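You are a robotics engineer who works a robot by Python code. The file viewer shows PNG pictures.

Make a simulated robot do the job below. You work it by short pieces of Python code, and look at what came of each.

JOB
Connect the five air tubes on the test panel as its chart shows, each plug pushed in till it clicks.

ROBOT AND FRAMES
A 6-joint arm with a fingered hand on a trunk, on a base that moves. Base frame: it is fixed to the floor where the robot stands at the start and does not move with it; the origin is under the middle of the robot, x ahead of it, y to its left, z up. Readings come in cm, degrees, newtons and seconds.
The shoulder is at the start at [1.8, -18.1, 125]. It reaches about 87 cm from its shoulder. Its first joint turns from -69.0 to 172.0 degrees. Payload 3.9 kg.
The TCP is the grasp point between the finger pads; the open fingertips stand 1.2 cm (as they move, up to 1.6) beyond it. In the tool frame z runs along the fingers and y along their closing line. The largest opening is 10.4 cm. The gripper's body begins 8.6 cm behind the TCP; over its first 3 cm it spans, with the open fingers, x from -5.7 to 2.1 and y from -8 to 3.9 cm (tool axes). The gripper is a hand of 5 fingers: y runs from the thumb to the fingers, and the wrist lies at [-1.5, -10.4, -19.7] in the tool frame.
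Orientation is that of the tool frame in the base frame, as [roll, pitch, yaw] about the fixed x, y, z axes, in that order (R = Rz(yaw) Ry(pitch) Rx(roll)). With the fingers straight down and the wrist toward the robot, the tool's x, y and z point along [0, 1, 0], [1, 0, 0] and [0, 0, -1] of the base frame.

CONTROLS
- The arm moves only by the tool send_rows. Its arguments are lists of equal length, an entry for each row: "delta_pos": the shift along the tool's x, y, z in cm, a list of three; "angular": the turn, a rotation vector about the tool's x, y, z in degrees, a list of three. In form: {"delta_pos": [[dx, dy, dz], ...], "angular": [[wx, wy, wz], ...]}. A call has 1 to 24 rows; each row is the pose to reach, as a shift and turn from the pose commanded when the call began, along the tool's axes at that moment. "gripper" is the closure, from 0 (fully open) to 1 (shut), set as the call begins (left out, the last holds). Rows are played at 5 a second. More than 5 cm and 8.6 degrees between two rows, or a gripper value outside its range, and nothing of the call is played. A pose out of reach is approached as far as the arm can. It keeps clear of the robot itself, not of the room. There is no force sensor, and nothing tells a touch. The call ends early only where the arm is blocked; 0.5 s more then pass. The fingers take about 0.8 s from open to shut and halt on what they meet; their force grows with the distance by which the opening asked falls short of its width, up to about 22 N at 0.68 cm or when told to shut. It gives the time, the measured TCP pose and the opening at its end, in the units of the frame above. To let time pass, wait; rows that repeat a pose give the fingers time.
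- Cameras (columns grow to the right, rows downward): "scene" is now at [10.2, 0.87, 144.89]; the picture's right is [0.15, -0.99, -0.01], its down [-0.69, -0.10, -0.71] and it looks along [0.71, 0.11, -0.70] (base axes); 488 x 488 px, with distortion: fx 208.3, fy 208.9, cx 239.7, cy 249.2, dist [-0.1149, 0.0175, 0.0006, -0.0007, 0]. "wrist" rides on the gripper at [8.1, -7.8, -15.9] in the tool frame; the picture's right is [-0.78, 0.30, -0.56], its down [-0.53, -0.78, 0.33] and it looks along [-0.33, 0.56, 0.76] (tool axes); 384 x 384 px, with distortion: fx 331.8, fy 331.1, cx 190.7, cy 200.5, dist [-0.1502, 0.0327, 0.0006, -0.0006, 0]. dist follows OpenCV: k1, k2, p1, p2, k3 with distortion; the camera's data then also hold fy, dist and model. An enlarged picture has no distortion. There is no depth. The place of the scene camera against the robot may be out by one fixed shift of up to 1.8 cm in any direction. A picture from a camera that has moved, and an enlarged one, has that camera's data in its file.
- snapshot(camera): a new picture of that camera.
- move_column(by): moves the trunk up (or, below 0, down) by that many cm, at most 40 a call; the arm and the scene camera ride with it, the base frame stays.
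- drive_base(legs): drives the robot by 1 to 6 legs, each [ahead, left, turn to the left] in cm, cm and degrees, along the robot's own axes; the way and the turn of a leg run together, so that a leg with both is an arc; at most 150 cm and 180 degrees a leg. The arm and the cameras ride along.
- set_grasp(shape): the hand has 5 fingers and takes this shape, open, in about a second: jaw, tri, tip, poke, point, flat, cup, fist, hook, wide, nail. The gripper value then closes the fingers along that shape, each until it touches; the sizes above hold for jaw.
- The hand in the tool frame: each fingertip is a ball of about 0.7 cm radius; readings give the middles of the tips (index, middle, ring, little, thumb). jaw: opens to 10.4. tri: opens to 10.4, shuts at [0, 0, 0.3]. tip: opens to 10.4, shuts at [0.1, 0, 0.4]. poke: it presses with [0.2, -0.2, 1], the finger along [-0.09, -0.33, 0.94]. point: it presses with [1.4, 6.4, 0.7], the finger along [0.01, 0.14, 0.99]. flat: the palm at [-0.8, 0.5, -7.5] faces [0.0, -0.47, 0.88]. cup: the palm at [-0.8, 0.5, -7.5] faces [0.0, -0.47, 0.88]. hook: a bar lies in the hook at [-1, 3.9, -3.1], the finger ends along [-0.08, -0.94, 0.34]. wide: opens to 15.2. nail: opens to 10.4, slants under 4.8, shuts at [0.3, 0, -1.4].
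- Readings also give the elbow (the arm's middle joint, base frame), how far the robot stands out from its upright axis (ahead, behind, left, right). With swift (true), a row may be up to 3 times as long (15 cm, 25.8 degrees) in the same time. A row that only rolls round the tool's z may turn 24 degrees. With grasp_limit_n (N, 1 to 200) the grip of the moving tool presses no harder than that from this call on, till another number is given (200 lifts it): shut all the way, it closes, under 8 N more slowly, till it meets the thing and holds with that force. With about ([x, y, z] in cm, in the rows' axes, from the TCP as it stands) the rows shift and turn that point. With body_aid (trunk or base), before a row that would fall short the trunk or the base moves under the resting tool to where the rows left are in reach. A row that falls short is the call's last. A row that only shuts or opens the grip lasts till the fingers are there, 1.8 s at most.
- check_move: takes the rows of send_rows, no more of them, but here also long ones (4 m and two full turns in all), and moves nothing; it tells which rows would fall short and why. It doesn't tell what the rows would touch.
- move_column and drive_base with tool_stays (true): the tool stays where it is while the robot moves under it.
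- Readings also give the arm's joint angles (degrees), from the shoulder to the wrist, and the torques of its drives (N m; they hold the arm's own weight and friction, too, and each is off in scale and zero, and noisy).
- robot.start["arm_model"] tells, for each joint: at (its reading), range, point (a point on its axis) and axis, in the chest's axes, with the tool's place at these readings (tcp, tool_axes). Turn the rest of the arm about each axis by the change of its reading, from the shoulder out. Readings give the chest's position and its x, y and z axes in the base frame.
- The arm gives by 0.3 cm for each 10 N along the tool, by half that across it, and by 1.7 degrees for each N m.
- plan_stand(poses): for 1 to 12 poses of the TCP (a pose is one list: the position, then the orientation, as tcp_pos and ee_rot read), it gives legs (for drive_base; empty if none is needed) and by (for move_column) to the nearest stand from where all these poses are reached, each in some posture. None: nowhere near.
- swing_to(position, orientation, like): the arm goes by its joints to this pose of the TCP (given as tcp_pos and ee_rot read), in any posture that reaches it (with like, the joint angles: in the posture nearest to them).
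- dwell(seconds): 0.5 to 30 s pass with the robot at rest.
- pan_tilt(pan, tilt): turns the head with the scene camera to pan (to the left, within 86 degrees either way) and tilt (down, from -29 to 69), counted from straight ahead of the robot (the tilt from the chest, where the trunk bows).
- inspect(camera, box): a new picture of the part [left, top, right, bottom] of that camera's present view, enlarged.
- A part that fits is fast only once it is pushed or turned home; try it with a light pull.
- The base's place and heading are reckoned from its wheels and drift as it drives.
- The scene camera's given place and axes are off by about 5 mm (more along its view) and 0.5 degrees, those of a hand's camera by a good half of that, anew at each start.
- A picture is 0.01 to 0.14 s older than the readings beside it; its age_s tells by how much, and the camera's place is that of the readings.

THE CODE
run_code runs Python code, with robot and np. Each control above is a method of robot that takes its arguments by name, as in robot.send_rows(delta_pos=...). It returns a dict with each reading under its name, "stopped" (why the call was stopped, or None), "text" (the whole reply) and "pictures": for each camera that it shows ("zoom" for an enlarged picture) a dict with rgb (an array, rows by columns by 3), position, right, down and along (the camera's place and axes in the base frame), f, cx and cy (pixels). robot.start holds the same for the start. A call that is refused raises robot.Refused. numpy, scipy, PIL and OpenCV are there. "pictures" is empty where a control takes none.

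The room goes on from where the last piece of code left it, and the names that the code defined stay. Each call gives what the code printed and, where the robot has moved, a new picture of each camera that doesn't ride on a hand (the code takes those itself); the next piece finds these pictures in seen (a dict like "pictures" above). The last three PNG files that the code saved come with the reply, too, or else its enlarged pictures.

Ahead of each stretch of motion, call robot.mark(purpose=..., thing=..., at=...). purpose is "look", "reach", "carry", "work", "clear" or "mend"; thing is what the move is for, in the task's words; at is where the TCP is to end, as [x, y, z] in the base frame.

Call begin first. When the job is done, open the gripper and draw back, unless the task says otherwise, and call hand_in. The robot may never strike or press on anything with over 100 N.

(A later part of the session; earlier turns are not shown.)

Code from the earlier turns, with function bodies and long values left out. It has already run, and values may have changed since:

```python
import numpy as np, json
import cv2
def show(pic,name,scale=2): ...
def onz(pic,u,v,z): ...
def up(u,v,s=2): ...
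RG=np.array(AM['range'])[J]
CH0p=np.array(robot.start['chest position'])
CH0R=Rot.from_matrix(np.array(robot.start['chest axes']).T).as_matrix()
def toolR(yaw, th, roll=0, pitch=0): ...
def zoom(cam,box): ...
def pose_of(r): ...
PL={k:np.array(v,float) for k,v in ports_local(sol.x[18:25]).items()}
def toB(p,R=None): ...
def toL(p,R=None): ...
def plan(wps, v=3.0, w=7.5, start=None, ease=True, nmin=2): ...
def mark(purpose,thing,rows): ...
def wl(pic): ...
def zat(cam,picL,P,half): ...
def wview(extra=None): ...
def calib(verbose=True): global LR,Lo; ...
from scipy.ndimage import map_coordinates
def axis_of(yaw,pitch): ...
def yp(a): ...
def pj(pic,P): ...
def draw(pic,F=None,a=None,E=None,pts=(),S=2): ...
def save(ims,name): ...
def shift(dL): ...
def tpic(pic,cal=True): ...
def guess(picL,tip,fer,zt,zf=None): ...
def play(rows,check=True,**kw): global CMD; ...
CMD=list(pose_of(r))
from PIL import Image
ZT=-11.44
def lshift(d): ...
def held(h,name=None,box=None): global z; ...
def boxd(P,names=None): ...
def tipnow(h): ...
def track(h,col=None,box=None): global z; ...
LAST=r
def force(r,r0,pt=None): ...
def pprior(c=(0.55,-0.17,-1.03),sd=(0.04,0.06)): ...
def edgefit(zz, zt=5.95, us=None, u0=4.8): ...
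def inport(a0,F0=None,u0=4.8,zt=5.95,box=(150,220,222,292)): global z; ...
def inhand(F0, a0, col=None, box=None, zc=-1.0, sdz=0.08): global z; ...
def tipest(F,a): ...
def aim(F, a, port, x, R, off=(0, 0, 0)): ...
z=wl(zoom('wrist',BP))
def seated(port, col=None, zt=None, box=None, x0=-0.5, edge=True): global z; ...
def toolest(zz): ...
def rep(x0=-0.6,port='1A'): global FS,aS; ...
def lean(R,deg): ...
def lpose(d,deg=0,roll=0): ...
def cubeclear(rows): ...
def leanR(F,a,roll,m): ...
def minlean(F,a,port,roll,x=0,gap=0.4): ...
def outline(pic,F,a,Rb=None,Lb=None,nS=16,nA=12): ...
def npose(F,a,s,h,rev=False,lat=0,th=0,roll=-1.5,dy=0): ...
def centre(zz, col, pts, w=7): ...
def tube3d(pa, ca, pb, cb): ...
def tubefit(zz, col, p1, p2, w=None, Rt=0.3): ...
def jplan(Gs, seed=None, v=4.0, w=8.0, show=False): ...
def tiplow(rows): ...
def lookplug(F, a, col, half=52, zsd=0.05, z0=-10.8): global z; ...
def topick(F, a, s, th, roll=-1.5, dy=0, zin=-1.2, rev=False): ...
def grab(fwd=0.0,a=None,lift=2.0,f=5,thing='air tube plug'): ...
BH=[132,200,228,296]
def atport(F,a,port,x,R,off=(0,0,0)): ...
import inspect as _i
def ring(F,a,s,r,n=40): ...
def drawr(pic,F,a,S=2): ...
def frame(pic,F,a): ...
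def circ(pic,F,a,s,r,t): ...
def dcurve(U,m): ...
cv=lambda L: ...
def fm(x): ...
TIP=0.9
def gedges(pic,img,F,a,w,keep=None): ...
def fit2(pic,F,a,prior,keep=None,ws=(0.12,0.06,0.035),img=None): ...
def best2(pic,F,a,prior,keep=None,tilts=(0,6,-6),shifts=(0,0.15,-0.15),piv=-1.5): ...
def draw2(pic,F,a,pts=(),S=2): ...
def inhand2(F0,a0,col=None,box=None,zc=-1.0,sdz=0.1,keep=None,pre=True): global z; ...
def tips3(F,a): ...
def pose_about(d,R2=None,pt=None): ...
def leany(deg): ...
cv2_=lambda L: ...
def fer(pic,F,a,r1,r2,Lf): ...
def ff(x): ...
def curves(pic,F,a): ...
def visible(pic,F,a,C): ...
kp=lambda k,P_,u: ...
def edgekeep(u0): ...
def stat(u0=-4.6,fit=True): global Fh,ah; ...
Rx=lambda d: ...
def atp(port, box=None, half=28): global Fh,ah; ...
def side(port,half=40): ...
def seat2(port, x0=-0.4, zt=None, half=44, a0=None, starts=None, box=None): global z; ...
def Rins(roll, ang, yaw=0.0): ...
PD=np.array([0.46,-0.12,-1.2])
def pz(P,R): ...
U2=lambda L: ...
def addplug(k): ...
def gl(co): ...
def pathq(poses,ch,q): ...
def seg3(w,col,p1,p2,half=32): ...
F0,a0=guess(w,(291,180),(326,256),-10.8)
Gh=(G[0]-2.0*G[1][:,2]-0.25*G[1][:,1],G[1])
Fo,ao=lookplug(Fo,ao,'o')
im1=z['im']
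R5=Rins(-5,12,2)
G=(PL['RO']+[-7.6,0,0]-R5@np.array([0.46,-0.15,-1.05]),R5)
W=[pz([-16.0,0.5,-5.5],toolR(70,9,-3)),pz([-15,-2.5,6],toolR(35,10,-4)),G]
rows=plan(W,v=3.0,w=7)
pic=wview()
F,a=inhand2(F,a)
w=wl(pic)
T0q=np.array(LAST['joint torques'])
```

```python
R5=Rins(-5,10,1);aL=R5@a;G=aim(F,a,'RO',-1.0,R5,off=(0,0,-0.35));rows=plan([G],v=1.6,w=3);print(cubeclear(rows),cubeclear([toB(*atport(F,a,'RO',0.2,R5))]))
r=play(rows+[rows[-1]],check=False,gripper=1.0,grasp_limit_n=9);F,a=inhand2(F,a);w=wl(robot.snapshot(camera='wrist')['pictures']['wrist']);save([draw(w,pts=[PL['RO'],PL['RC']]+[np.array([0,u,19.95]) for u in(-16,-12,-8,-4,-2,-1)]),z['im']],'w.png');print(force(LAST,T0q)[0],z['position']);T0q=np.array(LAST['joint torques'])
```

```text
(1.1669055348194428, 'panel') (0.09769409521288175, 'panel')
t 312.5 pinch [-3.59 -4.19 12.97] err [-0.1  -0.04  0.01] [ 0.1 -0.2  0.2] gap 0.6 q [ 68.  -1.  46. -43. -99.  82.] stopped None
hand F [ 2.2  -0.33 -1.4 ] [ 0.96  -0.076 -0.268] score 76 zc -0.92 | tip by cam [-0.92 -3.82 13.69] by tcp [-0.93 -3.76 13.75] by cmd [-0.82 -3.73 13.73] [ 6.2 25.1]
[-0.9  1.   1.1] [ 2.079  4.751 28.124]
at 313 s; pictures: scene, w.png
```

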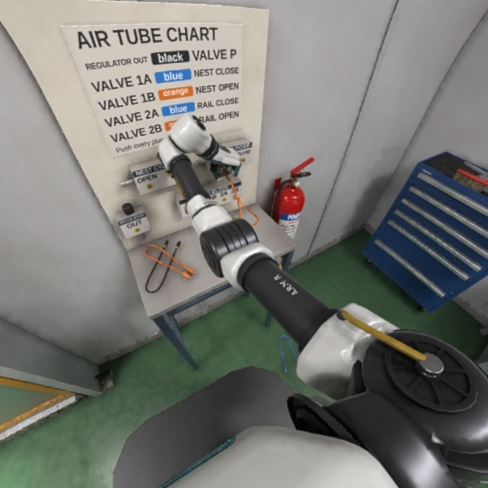

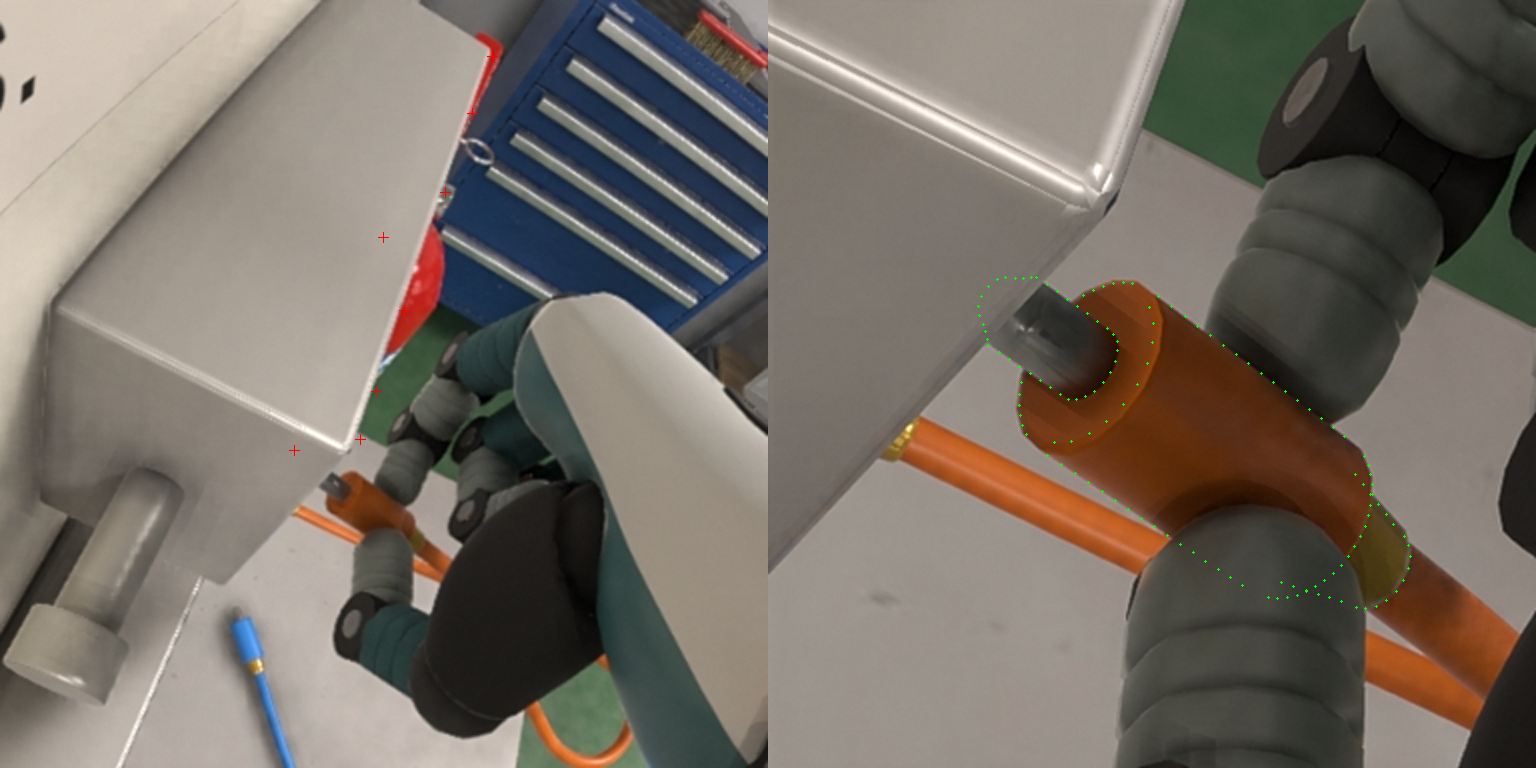

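```python
R5=Rins(-5,11.5,0.5);G1=aim(F,a,'RO',-0.35,R5,off=(0,-0.04,-0.14));G2=aim(F,a,'RO',0.2,R5,off=(0,0.0,0.09))
PA=F+a*(0.46-F[0])/a[0];rows=plan([G1,G2],v=0.45,w=2);print(cubeclear(rows),PA);mark('work','orange air tube plug into RAIL OPEN',rows);r=play(rows+[rows[-1]],check=False)
def pin3(port):
    zz=wl(zoom('wrist',BH));pt,Rt=toolest(zz);p,R=toL(*pose_of(LAST));pc,Rc=toL(*CMD)
    print('pinch-port cam',(pt+Rt@PA-PL[port]).round(2),'tcp',(p+R@PA-PL[port]).round(2),'cmd',(pc+Rc@PA-PL[port]).round(2),'force',force(LAST,T0q)[0],'gap',LAST['finger_gap']);return zz
zz=pin3('RO');print((R5@(F+TIP*a-PA)).round(2));save([draw2(tpic(zoom('wrist',BH)),F,a)],'w.png')
```

```text
(0.5554549533886641, 'panel') [ 0.46  -0.198 -0.911]
t 313.7 pinch [-2.51 -4.29 13.16] err [-0.19  0.11 -0.09] [0.1 0.2 0.1] gap 0.64 q [ 70.  -1.  42. -42. -96.  84.] stopped None
pinch-port cam [-2.29 -0.33 -1.1 ] tcp [-2.28 -0.12 -1.19] cmd [-2.1  -0.23 -1.11] force [ 2.8 -0.4  1.1] gap 0.64
[2.4  0.29 1.21]
at 314 s; pictures: scene, w.png
```

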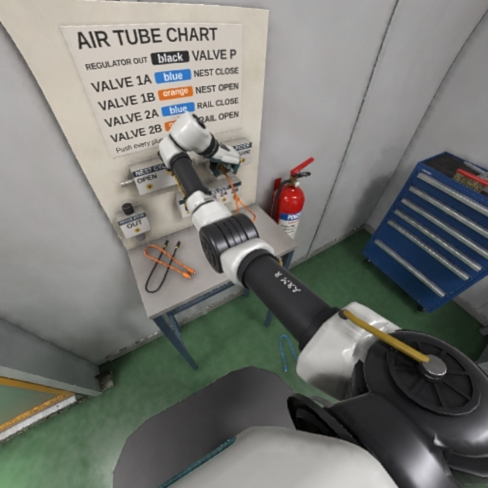

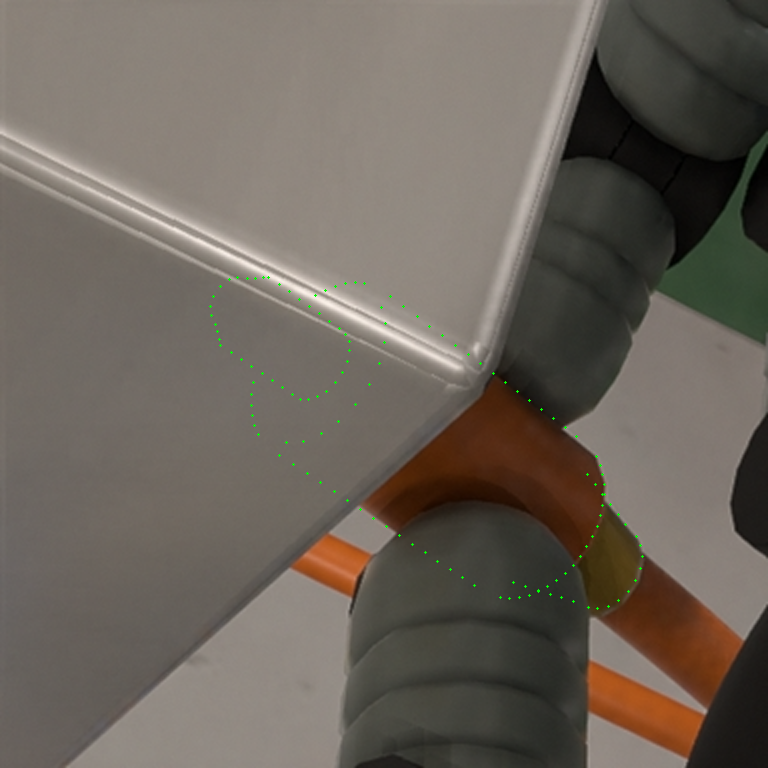

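```python
rows=[shift(d) for d in([-0.09,0.04,0.25],[-0.15,0.1,0.58],[-0.17,0.17,0.9],[-0.14,0.2,1.17],[-0.12,0.2,1.2])];r=play(rows,check=False);zz=pin3('RO')
def edgemask(zz,port):
    # the block hides part of the picture: its outline, shifted in x to meet the edges seen
    lo,hi=BLK[BLOCK[port]];g=cv2.GaussianBlur(zz['rgb'].astype(np.float32),(0,0),0.8);N=g.shape[0];c=zz['position'];Es=[]
    if c[2]>hi[2]: Es.append((np.array([0,lo[1],hi[2]]),np.array([0,hi[1],hi[2]])))
    if c[1]>hi[1]: Es.append((np.array([0,hi[1],lo[2]]),np.array([0,hi[1],hi[2]])))
    if c[1]<lo[1]: Es.append((np.array([0,lo[1],lo[2]]),np.array([0,lo[1],hi[2]])))
    out=[]
    for A_,B_ in Es:
        P_=A_+np.linspace(0.02,0.98,200)[:,None]*(B_-A_);P_=P_[(P_-c)@zz['along']>3];U=pj(zz,P_);U2=pj(zz,P_-[0.1,0,0]);ok=(U>20).all(1)&(U<N-20).all(1)
        if ok.sum()<6: continue
        ds=np.arange(-0.45,0.45,0.004);pr=np.array([[map_coordinates(g[...,k],[V[:,1],V[:,0]],order=1,mode='nearest') for k in range(3)] for V in(U[ok]+(U2-U)[ok]*d/0.1 for d in ds)])
        sc=np.minimum(np.linalg.norm(pr[4:]-pr[:-4],axis=1),30).mean(1);pk=[i for i in range(1,len(sc)-1) if sc[i]>=sc[i-1] and sc[i]>sc[i+1] and sc[i]>0.55*sc.max()];out.append((float(ds[2+max(pk)]) if pk else 0.,int(ok.sum())))
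    return out
BLOCK=dict(P='valve',REG='reg',NO='nest',NC='nest',RO='rail',RC='rail',**{k:'valve' for k in('1A','1B','2A','2B')})
BLK=dict(valve=(np.array([0,-12,-2.]),np.array([5,12,5.95])),rail=(np.array([0,-16.5,12.]),np.array([5,-0.5,19.95])),nest=(np.array([0,7.5,12.]),np.array([5,23.5,19.95])),reg=(np.array([0,24,-2.]),np.array([5,33,5.95])))
print(edgemask(zz,'RO'))
def hidden(pic,P_,port,m=0.03):
    lo,hi=BLK[BLOCK[port]];c=pic['position']
    if c[0]<=0: return P_[0]>0
    if P_[0]>0: return True
    t=(-m-P_[0])/(c[0]-P_[0]);X=P_+t*(c-P_);return bool(t<0 or (lo[1]-m<X[1]<hi[1]+m and lo[2]-m<X[2]<hi[2]+m))
def seat3(port,x0=-0.4,half=44,a0=None,sdm=0.12):
    global z
    P_=PL[port];z=wl(zat('wrist',wl(robot.snapshot(camera='wrist')['pictures']['wrist']),P_+[-1.6,0,0],half));c=z['position'];dx=0;em=[]
    if c[0]>0.15:
        em=edgemask(z,port)
        if em: dx=em[0][0];z['position']=c+[dx,0,0]
    kp=lambda k,P,u:not hidden(z,P,port,0.08)
    v=(c-P_)*[0,1,1];v/=np.linalg.norm(v);pp=np.cross([1,0,0],v);a0=np.array([1.,0,0]) if a0 is None else np.array(a0,float)
    def pr(F,a): m=F+a*(0.12-F[0])/a[0]-P_;return np.r_[m@v/sdm,m@pp/0.15,(a-a0)[1:]/0.15]
    img=cv2.GaussianBlur(z['rgb'].astype(np.float32),(0,0),0.8);R_=[]
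    for x_,t,o in [(x0+dx_,t,o) for dx_ in(0,0.2,-0.2) for t,o in((0,0),(5,0),(-5,0),(0,0.16),(0,-0.16),(5,-0.16),(-5,0.16))]:
        a_=a0*np.cos(np.radians(t))+pp*np.sin(np.radians(t));R_.append(fit2(z,P_+o*pp+x_*a_,a_,pr,kp,img=img,ws=(0.14,0.06,0.035)))
        if len(R_[-1][3])>14 and R_[-1][2]>0.72*len(R_[-1][3]) and len(R_)>2: break
    R_.sort(key=lambda r:-r[2]);F_,a_,sc,E=R_[0];pt,Rt=toolest(z);seat3.pose=(pt,Rt);Ft,at=Rt.T@(F_-pt),Rt.T@a_;m=F_+a_*(0.12-F_[0])/a_[0]-P_;seat3.off=m*[0,1,1];seat3.tool=(Ft,at);seat3.pp=pp;seat3.v=v
    print('seat',port,'edges',[(round(d,2),n) for d,n in em],'Fx %.2f'%F_[0],'mouth off',m[1:].round(2),'yaw,pitch',np.round(yp(a_),1),'across %.1f along %.1f'%(np.degrees(a_@pp),np.degrees(a_@v)),'pp',pp[1:].round(2),'score %.0f/%d'%(sc,len(E)),'| tool F',Ft.round(2),at.round(2),'at pinch',(Ft+at*(0.46-Ft[0])/at[0]).round(2),'force',force(LAST,T0q)[0]);z['im']=draw2(z,F_,a_);return F_,a_
FS,aS=seat3('RO',-0.65);save([z['im']],'w.png')
```

```text
t 315.0 pinch [-2.49 -4.08 14.32] err [-0.04  0.11 -0.13] [0.1 0.3 0.1] gap 0.56 q [ 71.  -1.  42. -43. -97.  83.] stopped None
pinch-port cam [-2.35  0.    0.02] tcp [-2.25  0.08 -0.04] cmd [-2.22 -0.03  0.09] force [2.1 0.6 2.2] gap 0.56
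[(0.062000000000000444, 28), (-0.10999999999999971, 103)]
seat RO edges [(-0.05, 21), (-0.11, 113)] Fx -0.80 mouth off [-0.05  0.05] yaw,pitch [0.5 6.2] across 2.7 along 5.6 pp [-0.87  0.49] score 30/43 | tool F [ 2.01 -0.16 -0.53] [ 1.   -0.01  0.09] at pinch [ 0.46 -0.15 -0.66] force [2.1 0.6 2.2]
at 315 s; pictures: scene, w.png
```

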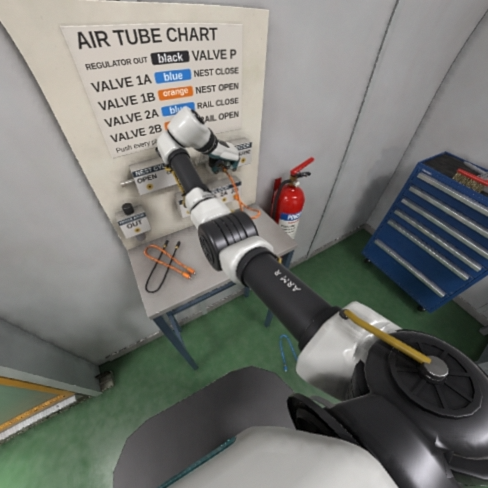

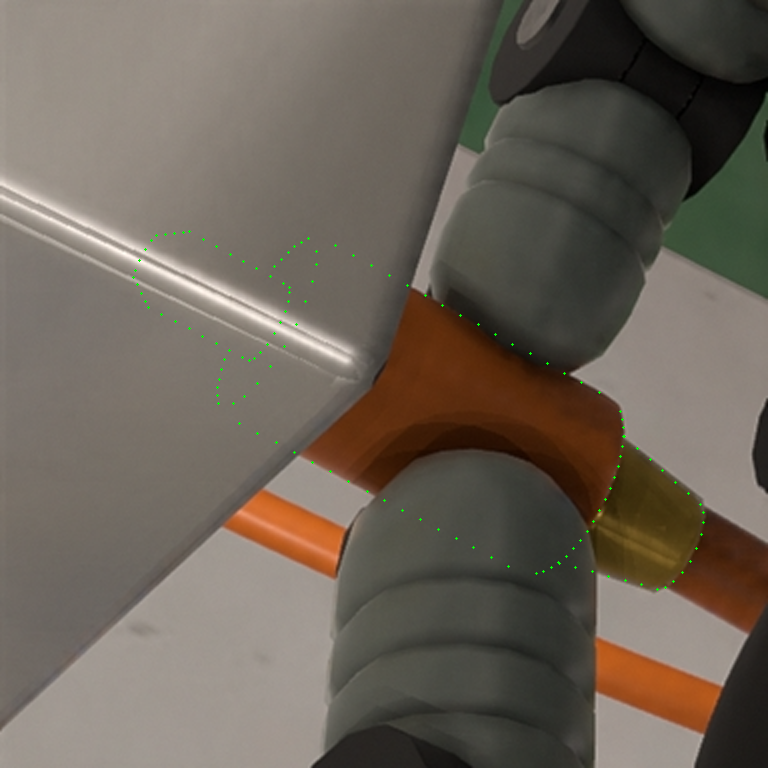

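```python
rows=[shift(d) for d in([0.03,0,0.22],[0.22,0,0.24],[0.45,0.02,0.24],[0.45,0.02,0.24])];print(cubeclear(rows));r=play(rows,check=False,gripper=1.0,grasp_limit_n=13);zz=pin3('RO');FS,aS=seat3('RO',-0.55);save([z['im']],'w.png')
```

```text
(0.22545495338866317, 'panel')
t 315.9 pinch [-2.17 -4.18 14.68] err [-0.17 -0.   -0.01] [-0.1  0.3  0.1] gap 0.44 q [ 73.  -1.  39. -43. -97.  84.] stopped None
pinch-port cam [-2.06 -0.06  0.35] tcp [-1.93 -0.01  0.32] cmd [-1.77 -0.01  0.33] force [ 6.9 -0.9  1.3] gap 0.44
seat RO edges [(0.01, 23), (-0.09, 117)] Fx -0.61 mouth off [-0.08  0.07] yaw,pitch [1.2 0.3] across -0.9 along 0.8 pp [-0.88  0.48] score 27/44 | tool F [ 1.82 -0.2  -0.35] [ 0.98 -0.03  0.19] at pinch [ 0.46 -0.16 -0.61] force [ 6.9 -0.9  1.3]
at 316 s; pictures: scene, w.png
```

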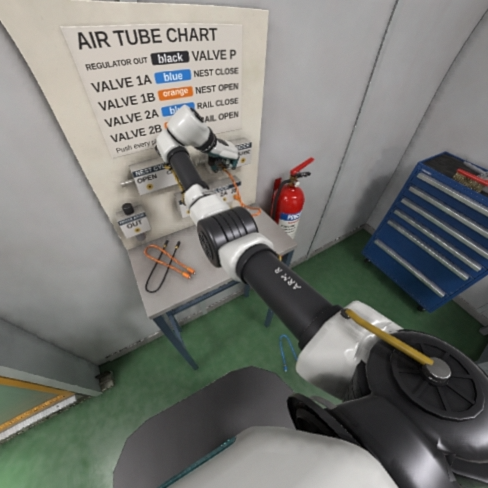

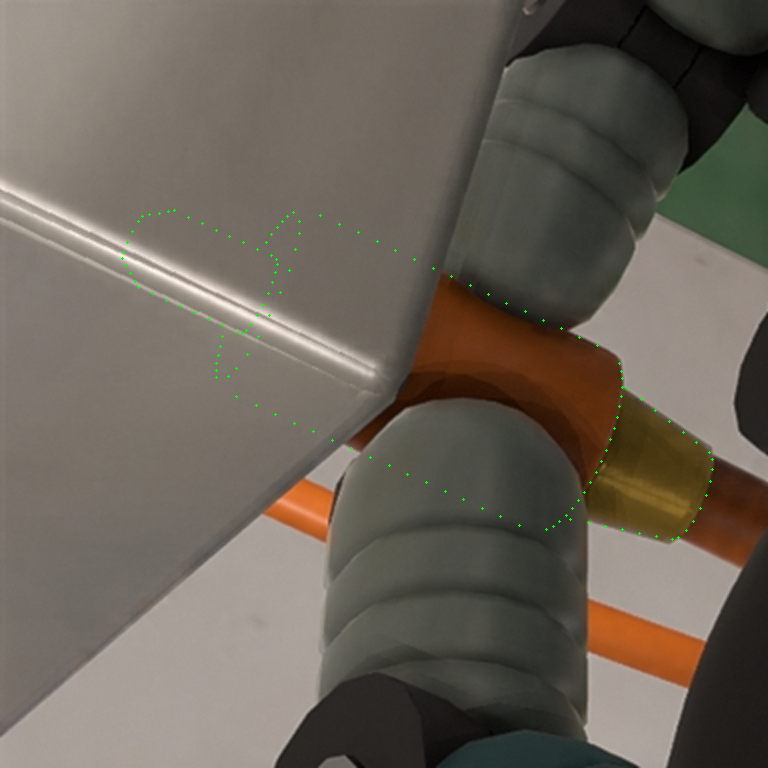

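```python
PA=np.array([0.46,-0.16,-0.61]);R6=leany(1.5)
rows=[toB(*pose_about(d,R6)) for d in([0.2,0.04,-0.02],[0.48,0.07,-0.03],[0.48,0.07,-0.03],[0.15,0.03,-0.03])];print(cubeclear(rows));r=play(rows,check=False,gripper=1.0,grasp_limit_n=18);zz=pin3('RO');FS,aS=seat3('RO',-0.4);save([z['im']],'w.png')
```

```text
(0.2324004493703482, 'panel')
t 317.2 pinch [-1.9  -4.03 14.56] err [-0.03  0.12 -0.09] [ 0.2 -0.   0.1] gap 0.42 q [ 72.  -1.  41. -42. -96.  84.] stopped None
pinch-port cam [-1.76  0.02  0.09] tcp [-1.59  0.08 -0.08] cmd [-1.56 -0.04  0.01] force [6.2 0.4 0.4] gap 0.42
seat RO edges [(0.02, 23), (-0.05, 117)] Fx -0.49 mouth off [-0.07  0.05] yaw,pitch [-0.8  0.7] across 1.0 along 0.2 pp [-0.88  0.48] score 30/43 | tool F [ 1.67 -0.09 -0.28] [0.98 0.   0.21] at pinch [ 0.46 -0.1  -0.54] force [6.2 0.4 0.4]
at 317 s; pictures: scene, w.png
```

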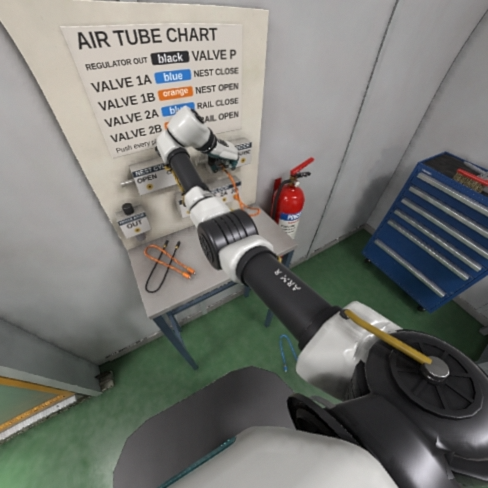

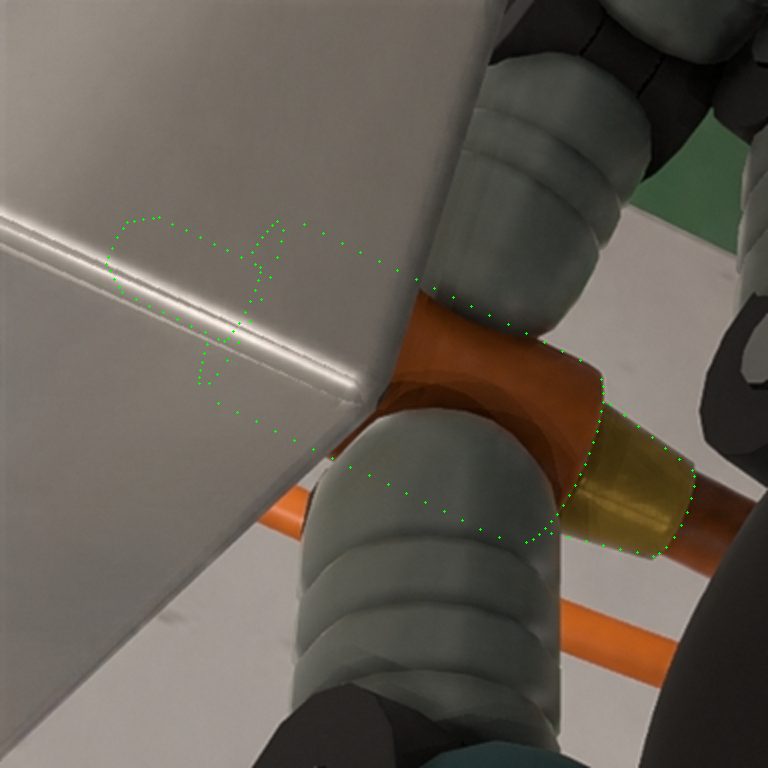

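```python
R4=Rins(-5,12,-1);G=(PL['RO']+[-0.49-1.9,0.0,-0.1]-R4@PD,R4)
r=play([shift([-0.15,0,0])]*3,check=False,gripper=0.82)
rows=plan([G],v=0.5,w=3.5);print(len(rows),cubeclear(rows),cubeclear([toB(G[0]+[0.85,0,0],R4)]));mark('reach','orange plug at RAIL OPEN',rows);r=play(rows+[rows[-1]],check=False)
print(LAST['fingertips'][0],LAST['fingertips'][4]);T0q=np.array(LAST['joint torques'])
FS,aS=seat3('RO',-0.49,a0=axis_of(0,4));save([z['im']],'z.png')
```

```text
t 319.1 pinch [-2.01 -4.21 14.66] err [ 0.01 -0.06  0.01] [ 0.2 -0.   0.1] gap 1.87 q [ 71.  -1.  42. -42. -96.  84.] stopped None
3 (0.8475307246402641, 'panel') (0.3150522579643651, 'panel')
t 320.1 pinch [-2.6  -4.11 13.96] err [-0.03  0.01 -0.  ] [ 0.1 -0.2 -0.3] gap 1.87 q [ 69.  -1.  45. -42. -97.  82.] stopped None
[0.32, 1.77, -1.41] [0.16, -1.69, -1.53]
seat RO edges [(-0.02, 19), (-0.1, 104)] Fx -0.50 mouth off [-0.17  0.  ] yaw,pitch [-0.4  7.1] across 3.9 along 6.0 pp [-0.87  0.5 ] score 48/60 | tool F [ 2.45 -0.02 -0.72] [1.   0.03 0.09] at pinch [ 0.46 -0.08 -0.89] force [0. 0. 0.]
at 320 s; pictures: scene, z.png
```

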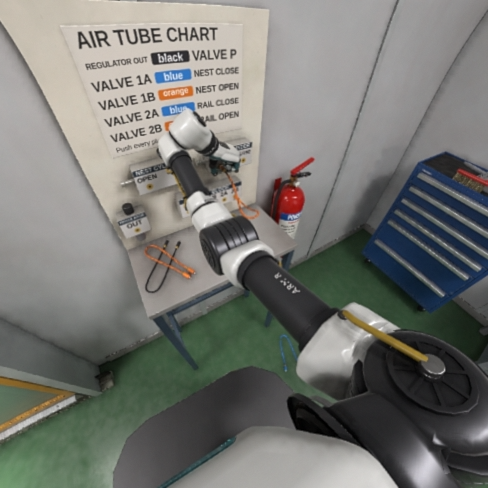

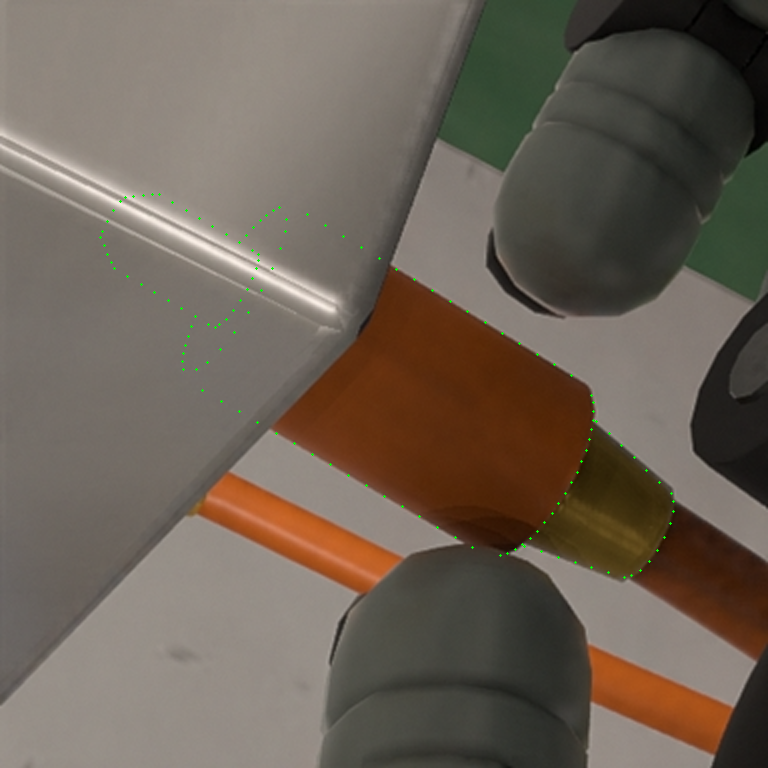

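```python
r=play([shift([0.1,0,-0.36])]*2,check=False)
r=play([shift([0,0,0])]*3,check=False,gripper=1.0,grasp_limit_n=18);print(LAST['fingertips'][0],LAST['fingertips'][4],force(LAST,T0q)[0])
rows=[shift([0.03,0,0.3]),shift([0.45,0.02,0.34])];mark('work','orange air tube plug into RAIL OPEN',rows);r=play(rows+[rows[-1]],check=False)
FS,aS=seat3('RO',-0.42);save([z['im']],'z.png')
```

```text
t 320.7 pinch [-2.47 -4.17 13.55] err [-0.   -0.05 -0.05] [ 0.1 -0.2 -0.3] gap 1.87 q [ 69.  -1.  45. -42. -97.  82.] stopped None
t 322.3 pinch [-2.57 -4.07 13.43] err [-0.1   0.05 -0.17] [ 0.2 -0.  -0.3] gap 0.71 q [ 69.  -1.  45. -42. -97.  82.] stopped None
[0.61, 1.05, -1.46] [0.31, -1.12, -1.6] [2.5 1.8 0.8]
t 323.2 pinch [-2.39 -4.24 13.81] err [-0.39 -0.14 -0.13] [ 0.1  0.4 -0.3] gap 0.7 q [ 70.  -1.  43. -42. -96.  82.] stopped None
seat RO edges [(0.18, 19), (0.07, 106)] Fx -0.46 mouth off [-0.13  0.14] yaw,pitch [5.8 0.5] across -4.8 along 3.3 pp [-0.87  0.5 ] score 35/47 | tool F [ 2.35 -0.13 -1.03] [ 0.98 -0.09  0.18] at pinch [ 0.46  0.05 -1.38] force [8.6 1.8 3.5]
at 323 s; pictures: scene, z.png
```

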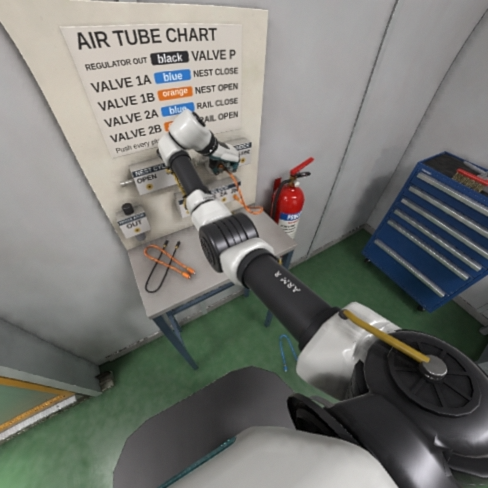

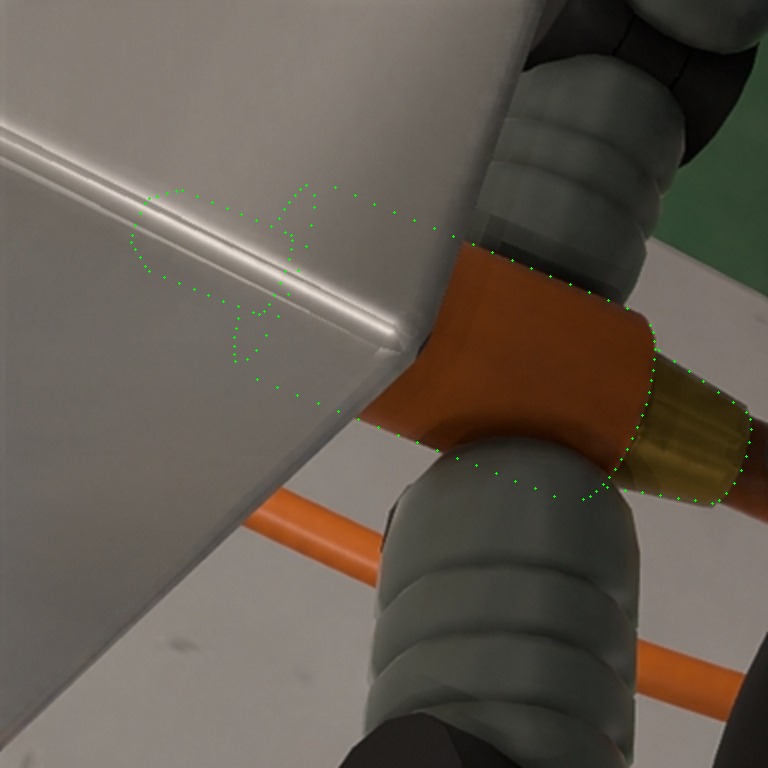

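```python
rows=[shift(d) for d in([0.0,0.26,0],[0.3,0.32,0.02],[0.6,0.36,0.04],[0.6,0.36,0.04],[0.6,0.36,0.04],[0.1,0.25,0.0])];print(cubeclear(rows));r=play(rows,check=False)
FS,aS=seat3('RO',-0.1);save([z['im']],'z.png')
```

```text
(0.015052257964358162, 'panel')
t 324.7 pinch [-2.04 -3.9  13.77] err [-0.13 -0.05 -0.18] [ 0.   0.2 -0.4] gap 0.68 q [ 71.  -1.  42. -43. -96.  83.] stopped None
seat RO edges [(0.43, 19), (-0.08, 113)] Fx -0.32 mouth off [0.02 0.01] yaw,pitch [ 3.3 -8.4] across -7.1 along -5.5 pp [-0.86  0.51] score 16/20 | tool F [ 1.8   0.02 -1.21] [ 0.94 -0.06  0.34] at pinch [ 0.46  0.11 -1.69] force [5.  4.1 1.3]
at 325 s; pictures: scene, z.png
```

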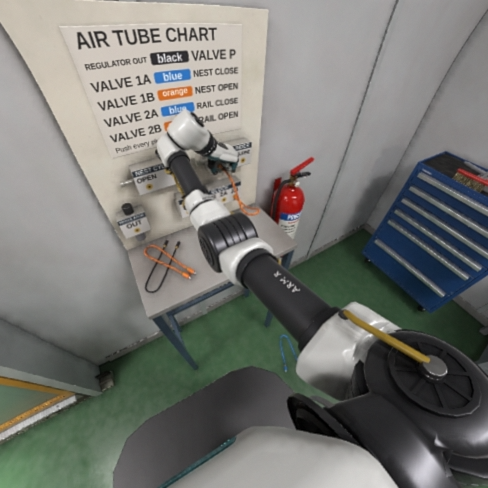

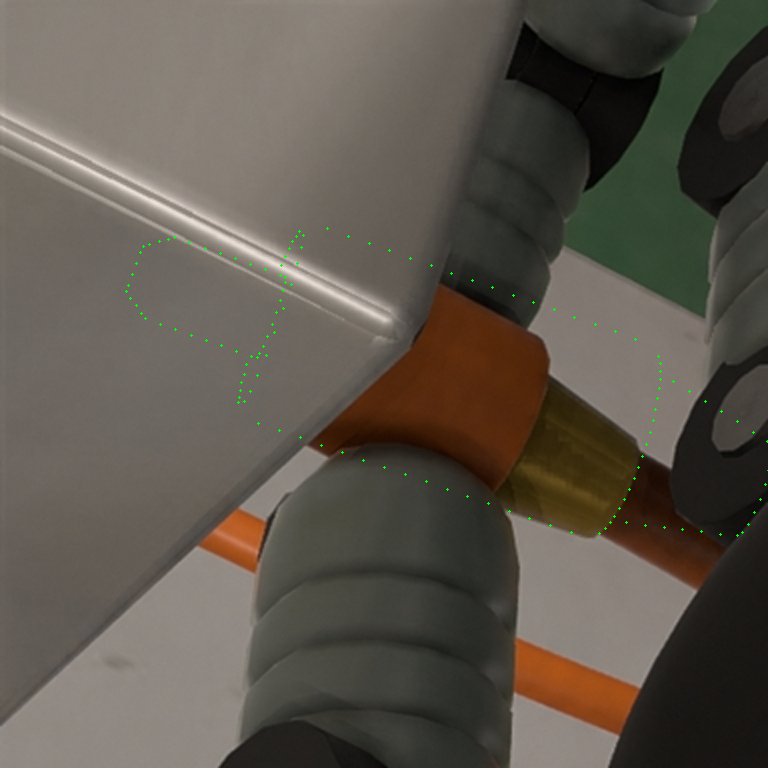

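```python
src=_i.getsource(seat3).replace("dx=em[0][0];","dx=max(em,key=lambda e:e[1])[0];");exec(src);seat3_src=src
FS,aS=seat3('RO',-0.1);im1=z['im']
rows=[shift([-0.35,-0.1,0]),shift([-0.65,-0.15,0])];mark('work','orange plug at RAIL OPEN, light pull',rows);r=play(rows+[rows[-1]],check=False)
FS,aS=seat3('RO',-0.1);save([im1,z['im']],'z.png')
```

```text
seat RO edges [(0.43, 19), (-0.08, 113)] Fx -0.10 mouth off [-0.04  0.16] yaw,pitch [0.2 3.1] across 1.4 along 2.7 pp [-0.86  0.51] score 31/40 | tool F [ 2.52  0.07 -1.13] [0.99 0.01 0.15] at pinch [ 0.46  0.05 -1.45] force [5.  4.1 1.3]
t 325.5 pinch [-2.3  -3.81 13.75] err [ 0.26  0.19 -0.2 ] [0.1 0.3 0. ] gap 0.7 q [ 69.  -1.  45. -42. -97.  81.] stopped None
seat RO edges [(0.05, 17), (-0.03, 110)] Fx -0.16 mouth off [-0.02  0.04] yaw,pitch [-2.7  2.8] across 3.8 along 1.0 pp [-0.85  0.52] score 31/40 | tool F [ 2.6   0.2  -1.04] [0.98 0.07 0.16] at pinch [ 0.46  0.04 -1.38] force [-7.7  1.   1.7]
at 326 s; pictures: scene, z.png
```

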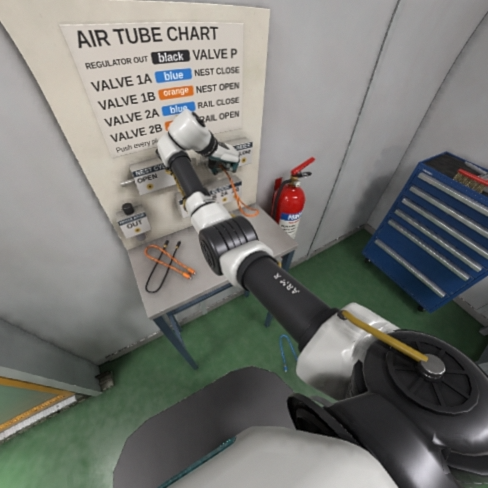

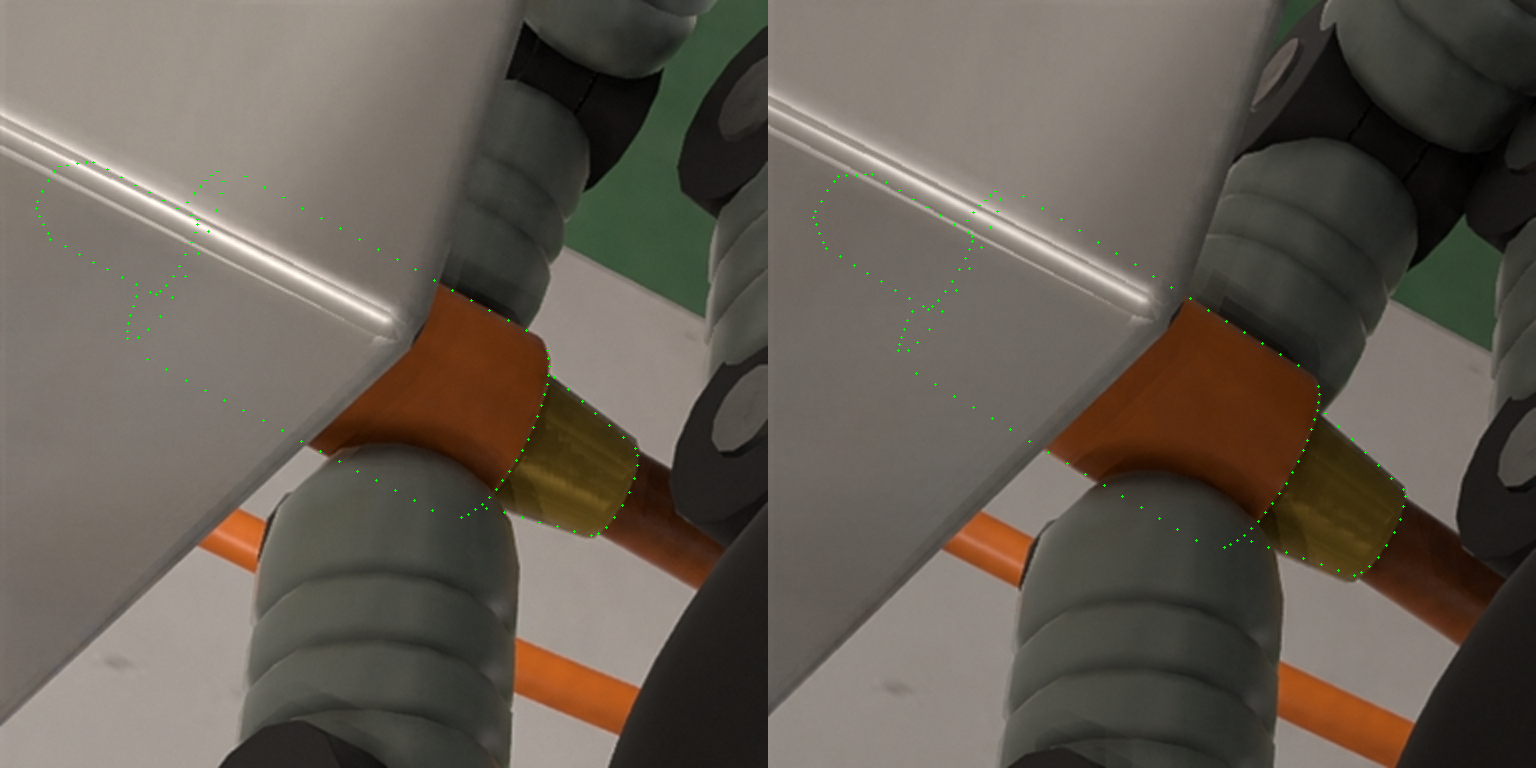

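```python
r=play([shift([0.3,-0.05,0])]*3,check=False,gripper=0.76);addplug('RO')
W=[lshift([-1.8,0,1.2]),pz([-8.5,-3.5,17.5],Rins(-3,14,-4))]
rows=plan(W,v=2.5,w=6);print(cubeclear(rows));mark('clear','orange plug at RAIL OPEN',rows);r=play(rows)
pic=wview();w=wl(pic);zz=wl(zat('wrist',w,PL['RO']+[-1.2,0,0],36));save([draw(w),draw(zz)],'w.png')
```

```text
t 326.7 pinch [-2.4  -3.87 13.79] err [-0.14  0.18 -0.15] [-0.1  0.2 -0. ] gap 2.62 q [ 70.  -1.  44. -42. -97.  82.] stopped None
(2.029355788796105, 'panel')
rows 4 clear (1.4, 'cam', 'panel') margin 7 err 0.00 maxdq 10 q2max 0 q [  61.    0.   71.  -41. -108.   69.] OK
t 328.1 pinch [-8.7  -3.46 17.54] err [-0.21  0.04  0.04] [-0.2  0.2 -0.3] gap 2.61 q [  62.   -1.   72.  -42. -108.   68.] stopped None
ports seen ['RC']
at 328 s; pictures: scene, w.png
```

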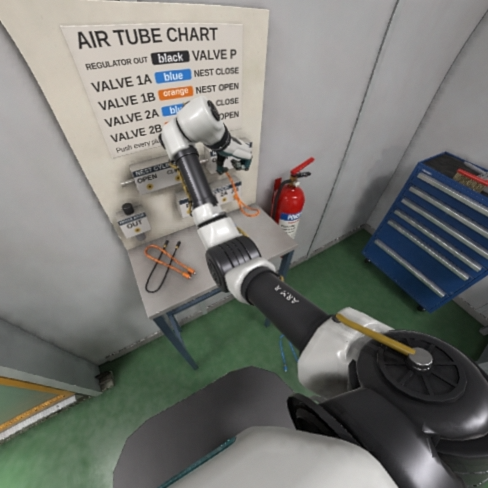

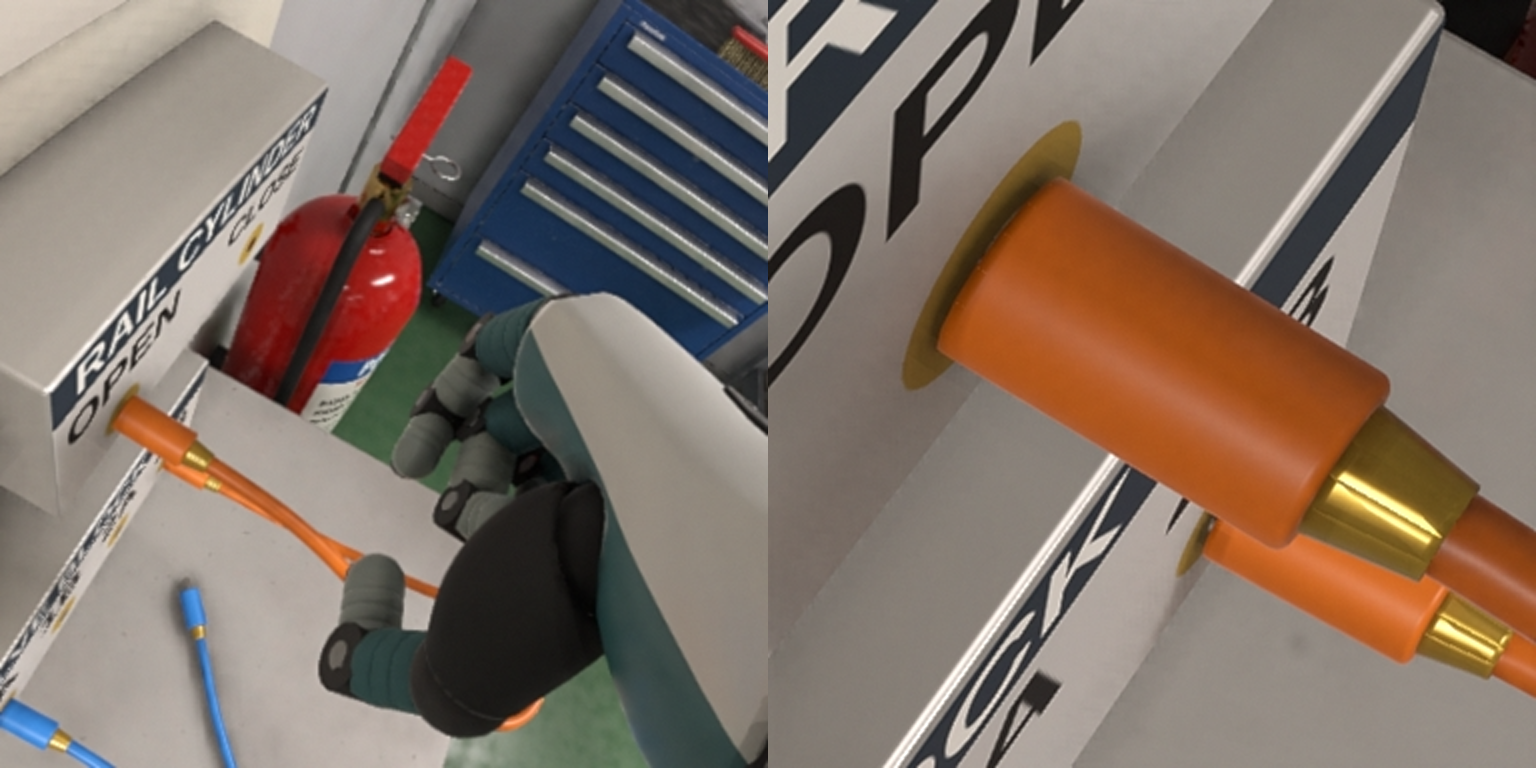

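```python
calib()
print(LAST['text']);print(RG,CH0p,CH0R)
```

```text
views 16 rms 0.41 dt [-0.095 -0.371 -0.254] [0.042 0.03  0.038] dr [-0.405 -0.051 -0.09 ] s 0.0024 
 Lo [67.538  8.978 97.396] [0.094 0.062 0.08 ] [ 0.085 -0.101 -4.242] last e [ 0.001  0.037 -0.035] [0.125 0.009 0.015]
clock: 328.1
tcp_pos: [58.61, 6.12, 113.54]
ee_rot: [176.8, -13.7, 0.0]
finger_gap: 2.61
shape: nail
fingertips: [[0.19, 1.96, -1.39], [-0.87, -0.44, -4.73], [-2.57, -0.73, -5.49], [-3.59, -0.8, -6.15], [0.2, -2.13, -1.5]]
joint angles: [61.6, -0.6, 0.0, 71.6, -41.9, -108.4, 68.5]
joint torques: [18.22, 0.24, -1.73, 5.43, -1.15, 0.53, -0.11]
elbow: [30.81, 24.05, 111.2]
joints allow a turn about the tool's z of: [20.0, -160.0]
trunk travel left (down, up): [-35.5, 10.2]
robot x, y, heading: [0.69, 44.7, -4.8]
stands out: [62.1, 31.1, 28.4, 39.6]
chest position: [-1.38, 44.61, 125.09]
chest axes: [[0.9959, -0.0844, -0.031], [0.0845, 0.9964, 0.002], [0.0307, -0.0046, 0.9995]]
head pan, tilt: [-30.1, 47.1]
[[ -66.  170.]
 [ -23.  147.]
 [   2.  144.]
 [-164.  164.]
 [-115.  115.]
 [-172.  172.]] [ -2.18  -0.48 124.95] [[ 1.     0.     0.03 ]
 [ 0.     1.    -0.004]
 [-0.03   0.004  1.   ]]
at 328 s; pictures: none, as the robot has not moved
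```

```python
s=robot.snapshot(camera='scene')['pictures']['scene']
def fl(pic,u,v,h=0): return onz(pic,u,v,h).round(1)
zz=zoom('scene',[330,130,488,330]);Image.fromarray(cv2.resize(zz['rgb'],None,fx=2,fy=2)).save('a.png');print(zz['rgb'].shape)
for p in((367,260),(400,288),(440,311),(487,283),(340,232),(300,272),(268,325),(195,366),(487,400)): print(p,fl(s,*p))
s0=robot.start['pictures']['scene'];show(s0,'s0.png',2);print(s0['position'],s0['along'])
import os;print(sorted(os.listdir('.'))[-30:])
```

```text
(488, 488, 3)
(367, 260) [  34.1 -126.1    0. ]
(400, 288) [  -2.  -124.2    0. ]
(440, 311) [ -36.3 -133.4    0. ]
(487, 283) [ -58.  -208.6    0. ]
(340, 232) [  72.8 -135.     0. ]
(300, 272) [ 61.7 -63.2   0. ]
(268, 325) [ 42.  -11.1   0. ]
(195, 366) [47.2 44.4  0. ]
(487, 400) [-84.5 -94.    0. ]
[ 10.2    0.87 144.89] [ 0.706  0.111 -0.699]
['.link', '.mark', '.new', '.shown', 'a.png', 'b.png', 'd.png', 'h.png', 'm.png', 'now.json', 'p.png', 'pics', 'printed.txt', 's.png', 's0.png', 's2.png', 'sc.png', 't.png', 'w.png', 'z.png', 'z0.png', 'z2.png', 'za.png', 'zb.png', 'zc.png', 'zp.png']
at 328 s; pictures: a.png, s0.png
```

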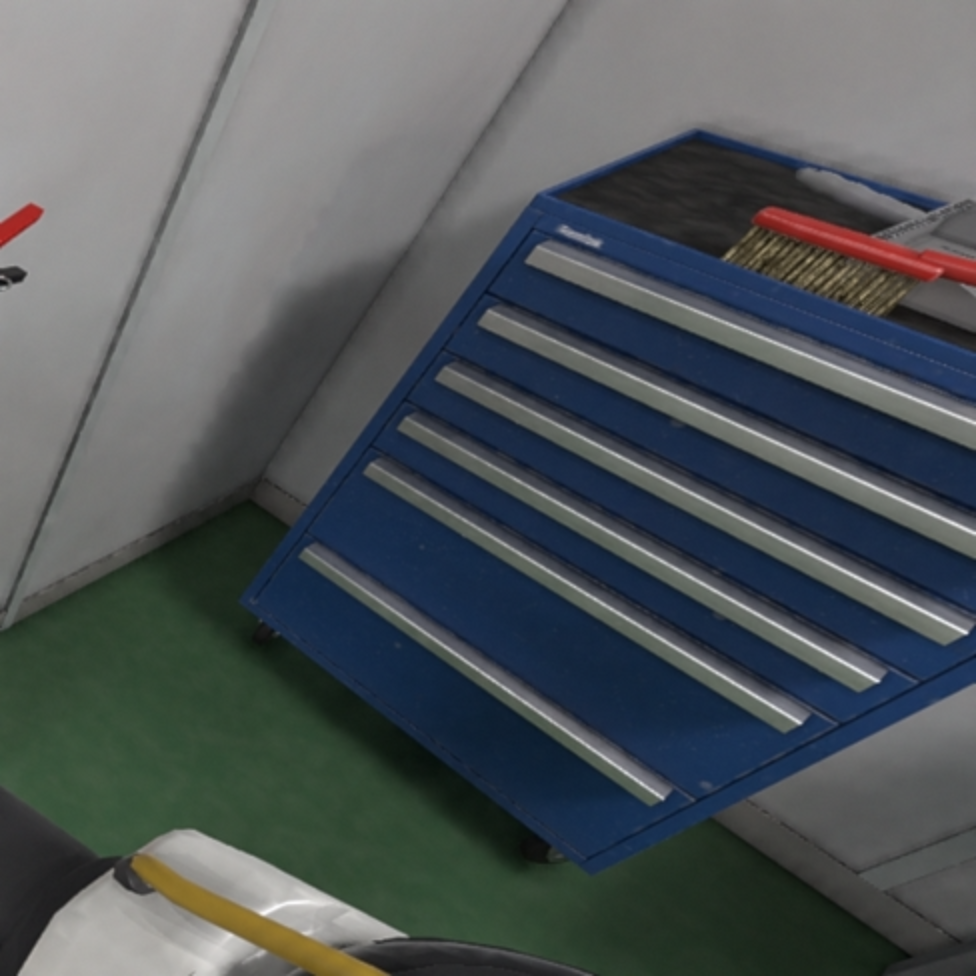

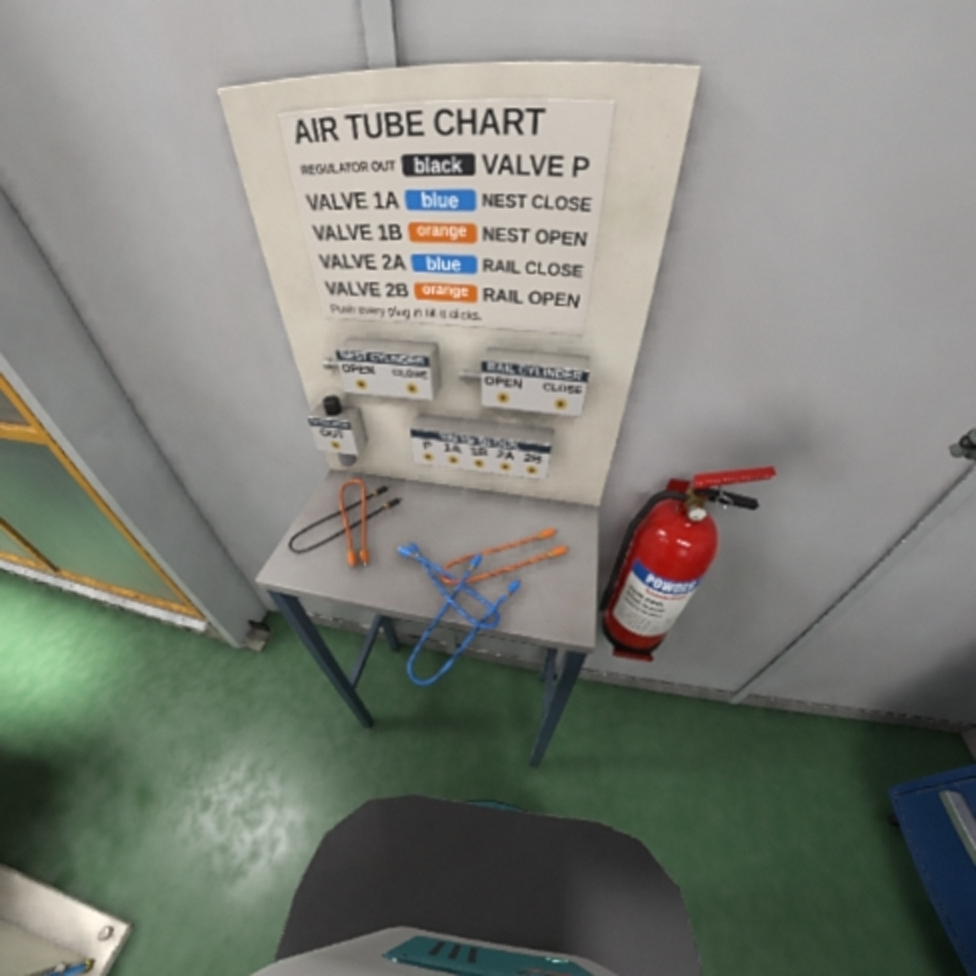

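```python
robot.mark(purpose='look',thing='blue air tube on the floor',at=LAST['tcp_pos'])
r=robot.pan_tilt(pan=-80,tilt=58);LAST=r
s=robot.snapshot(camera='scene')['pictures']['scene'];im=cv2.resize(s['rgb'],None,fx=2,fy=2,interpolation=cv2.INTER_CUBIC)
for x in range(-80,61,20):
    for y in range(-80,61,20):
        if (np.array([x,y,0])-s['position'])@s['along']>20:
            u=pj(s,np.array([x,y,0.]))[0]*2;cv2.drawMarker(im,(int(u[0]),int(u[1])),(255,0,0) if (x,y)!=(0,0) else (255,255,0),cv2.MARKER_CROSS,8,1)
Image.fromarray(im).save('s.png')
```

```text
at 330 s; pictures: scene, s.png
```

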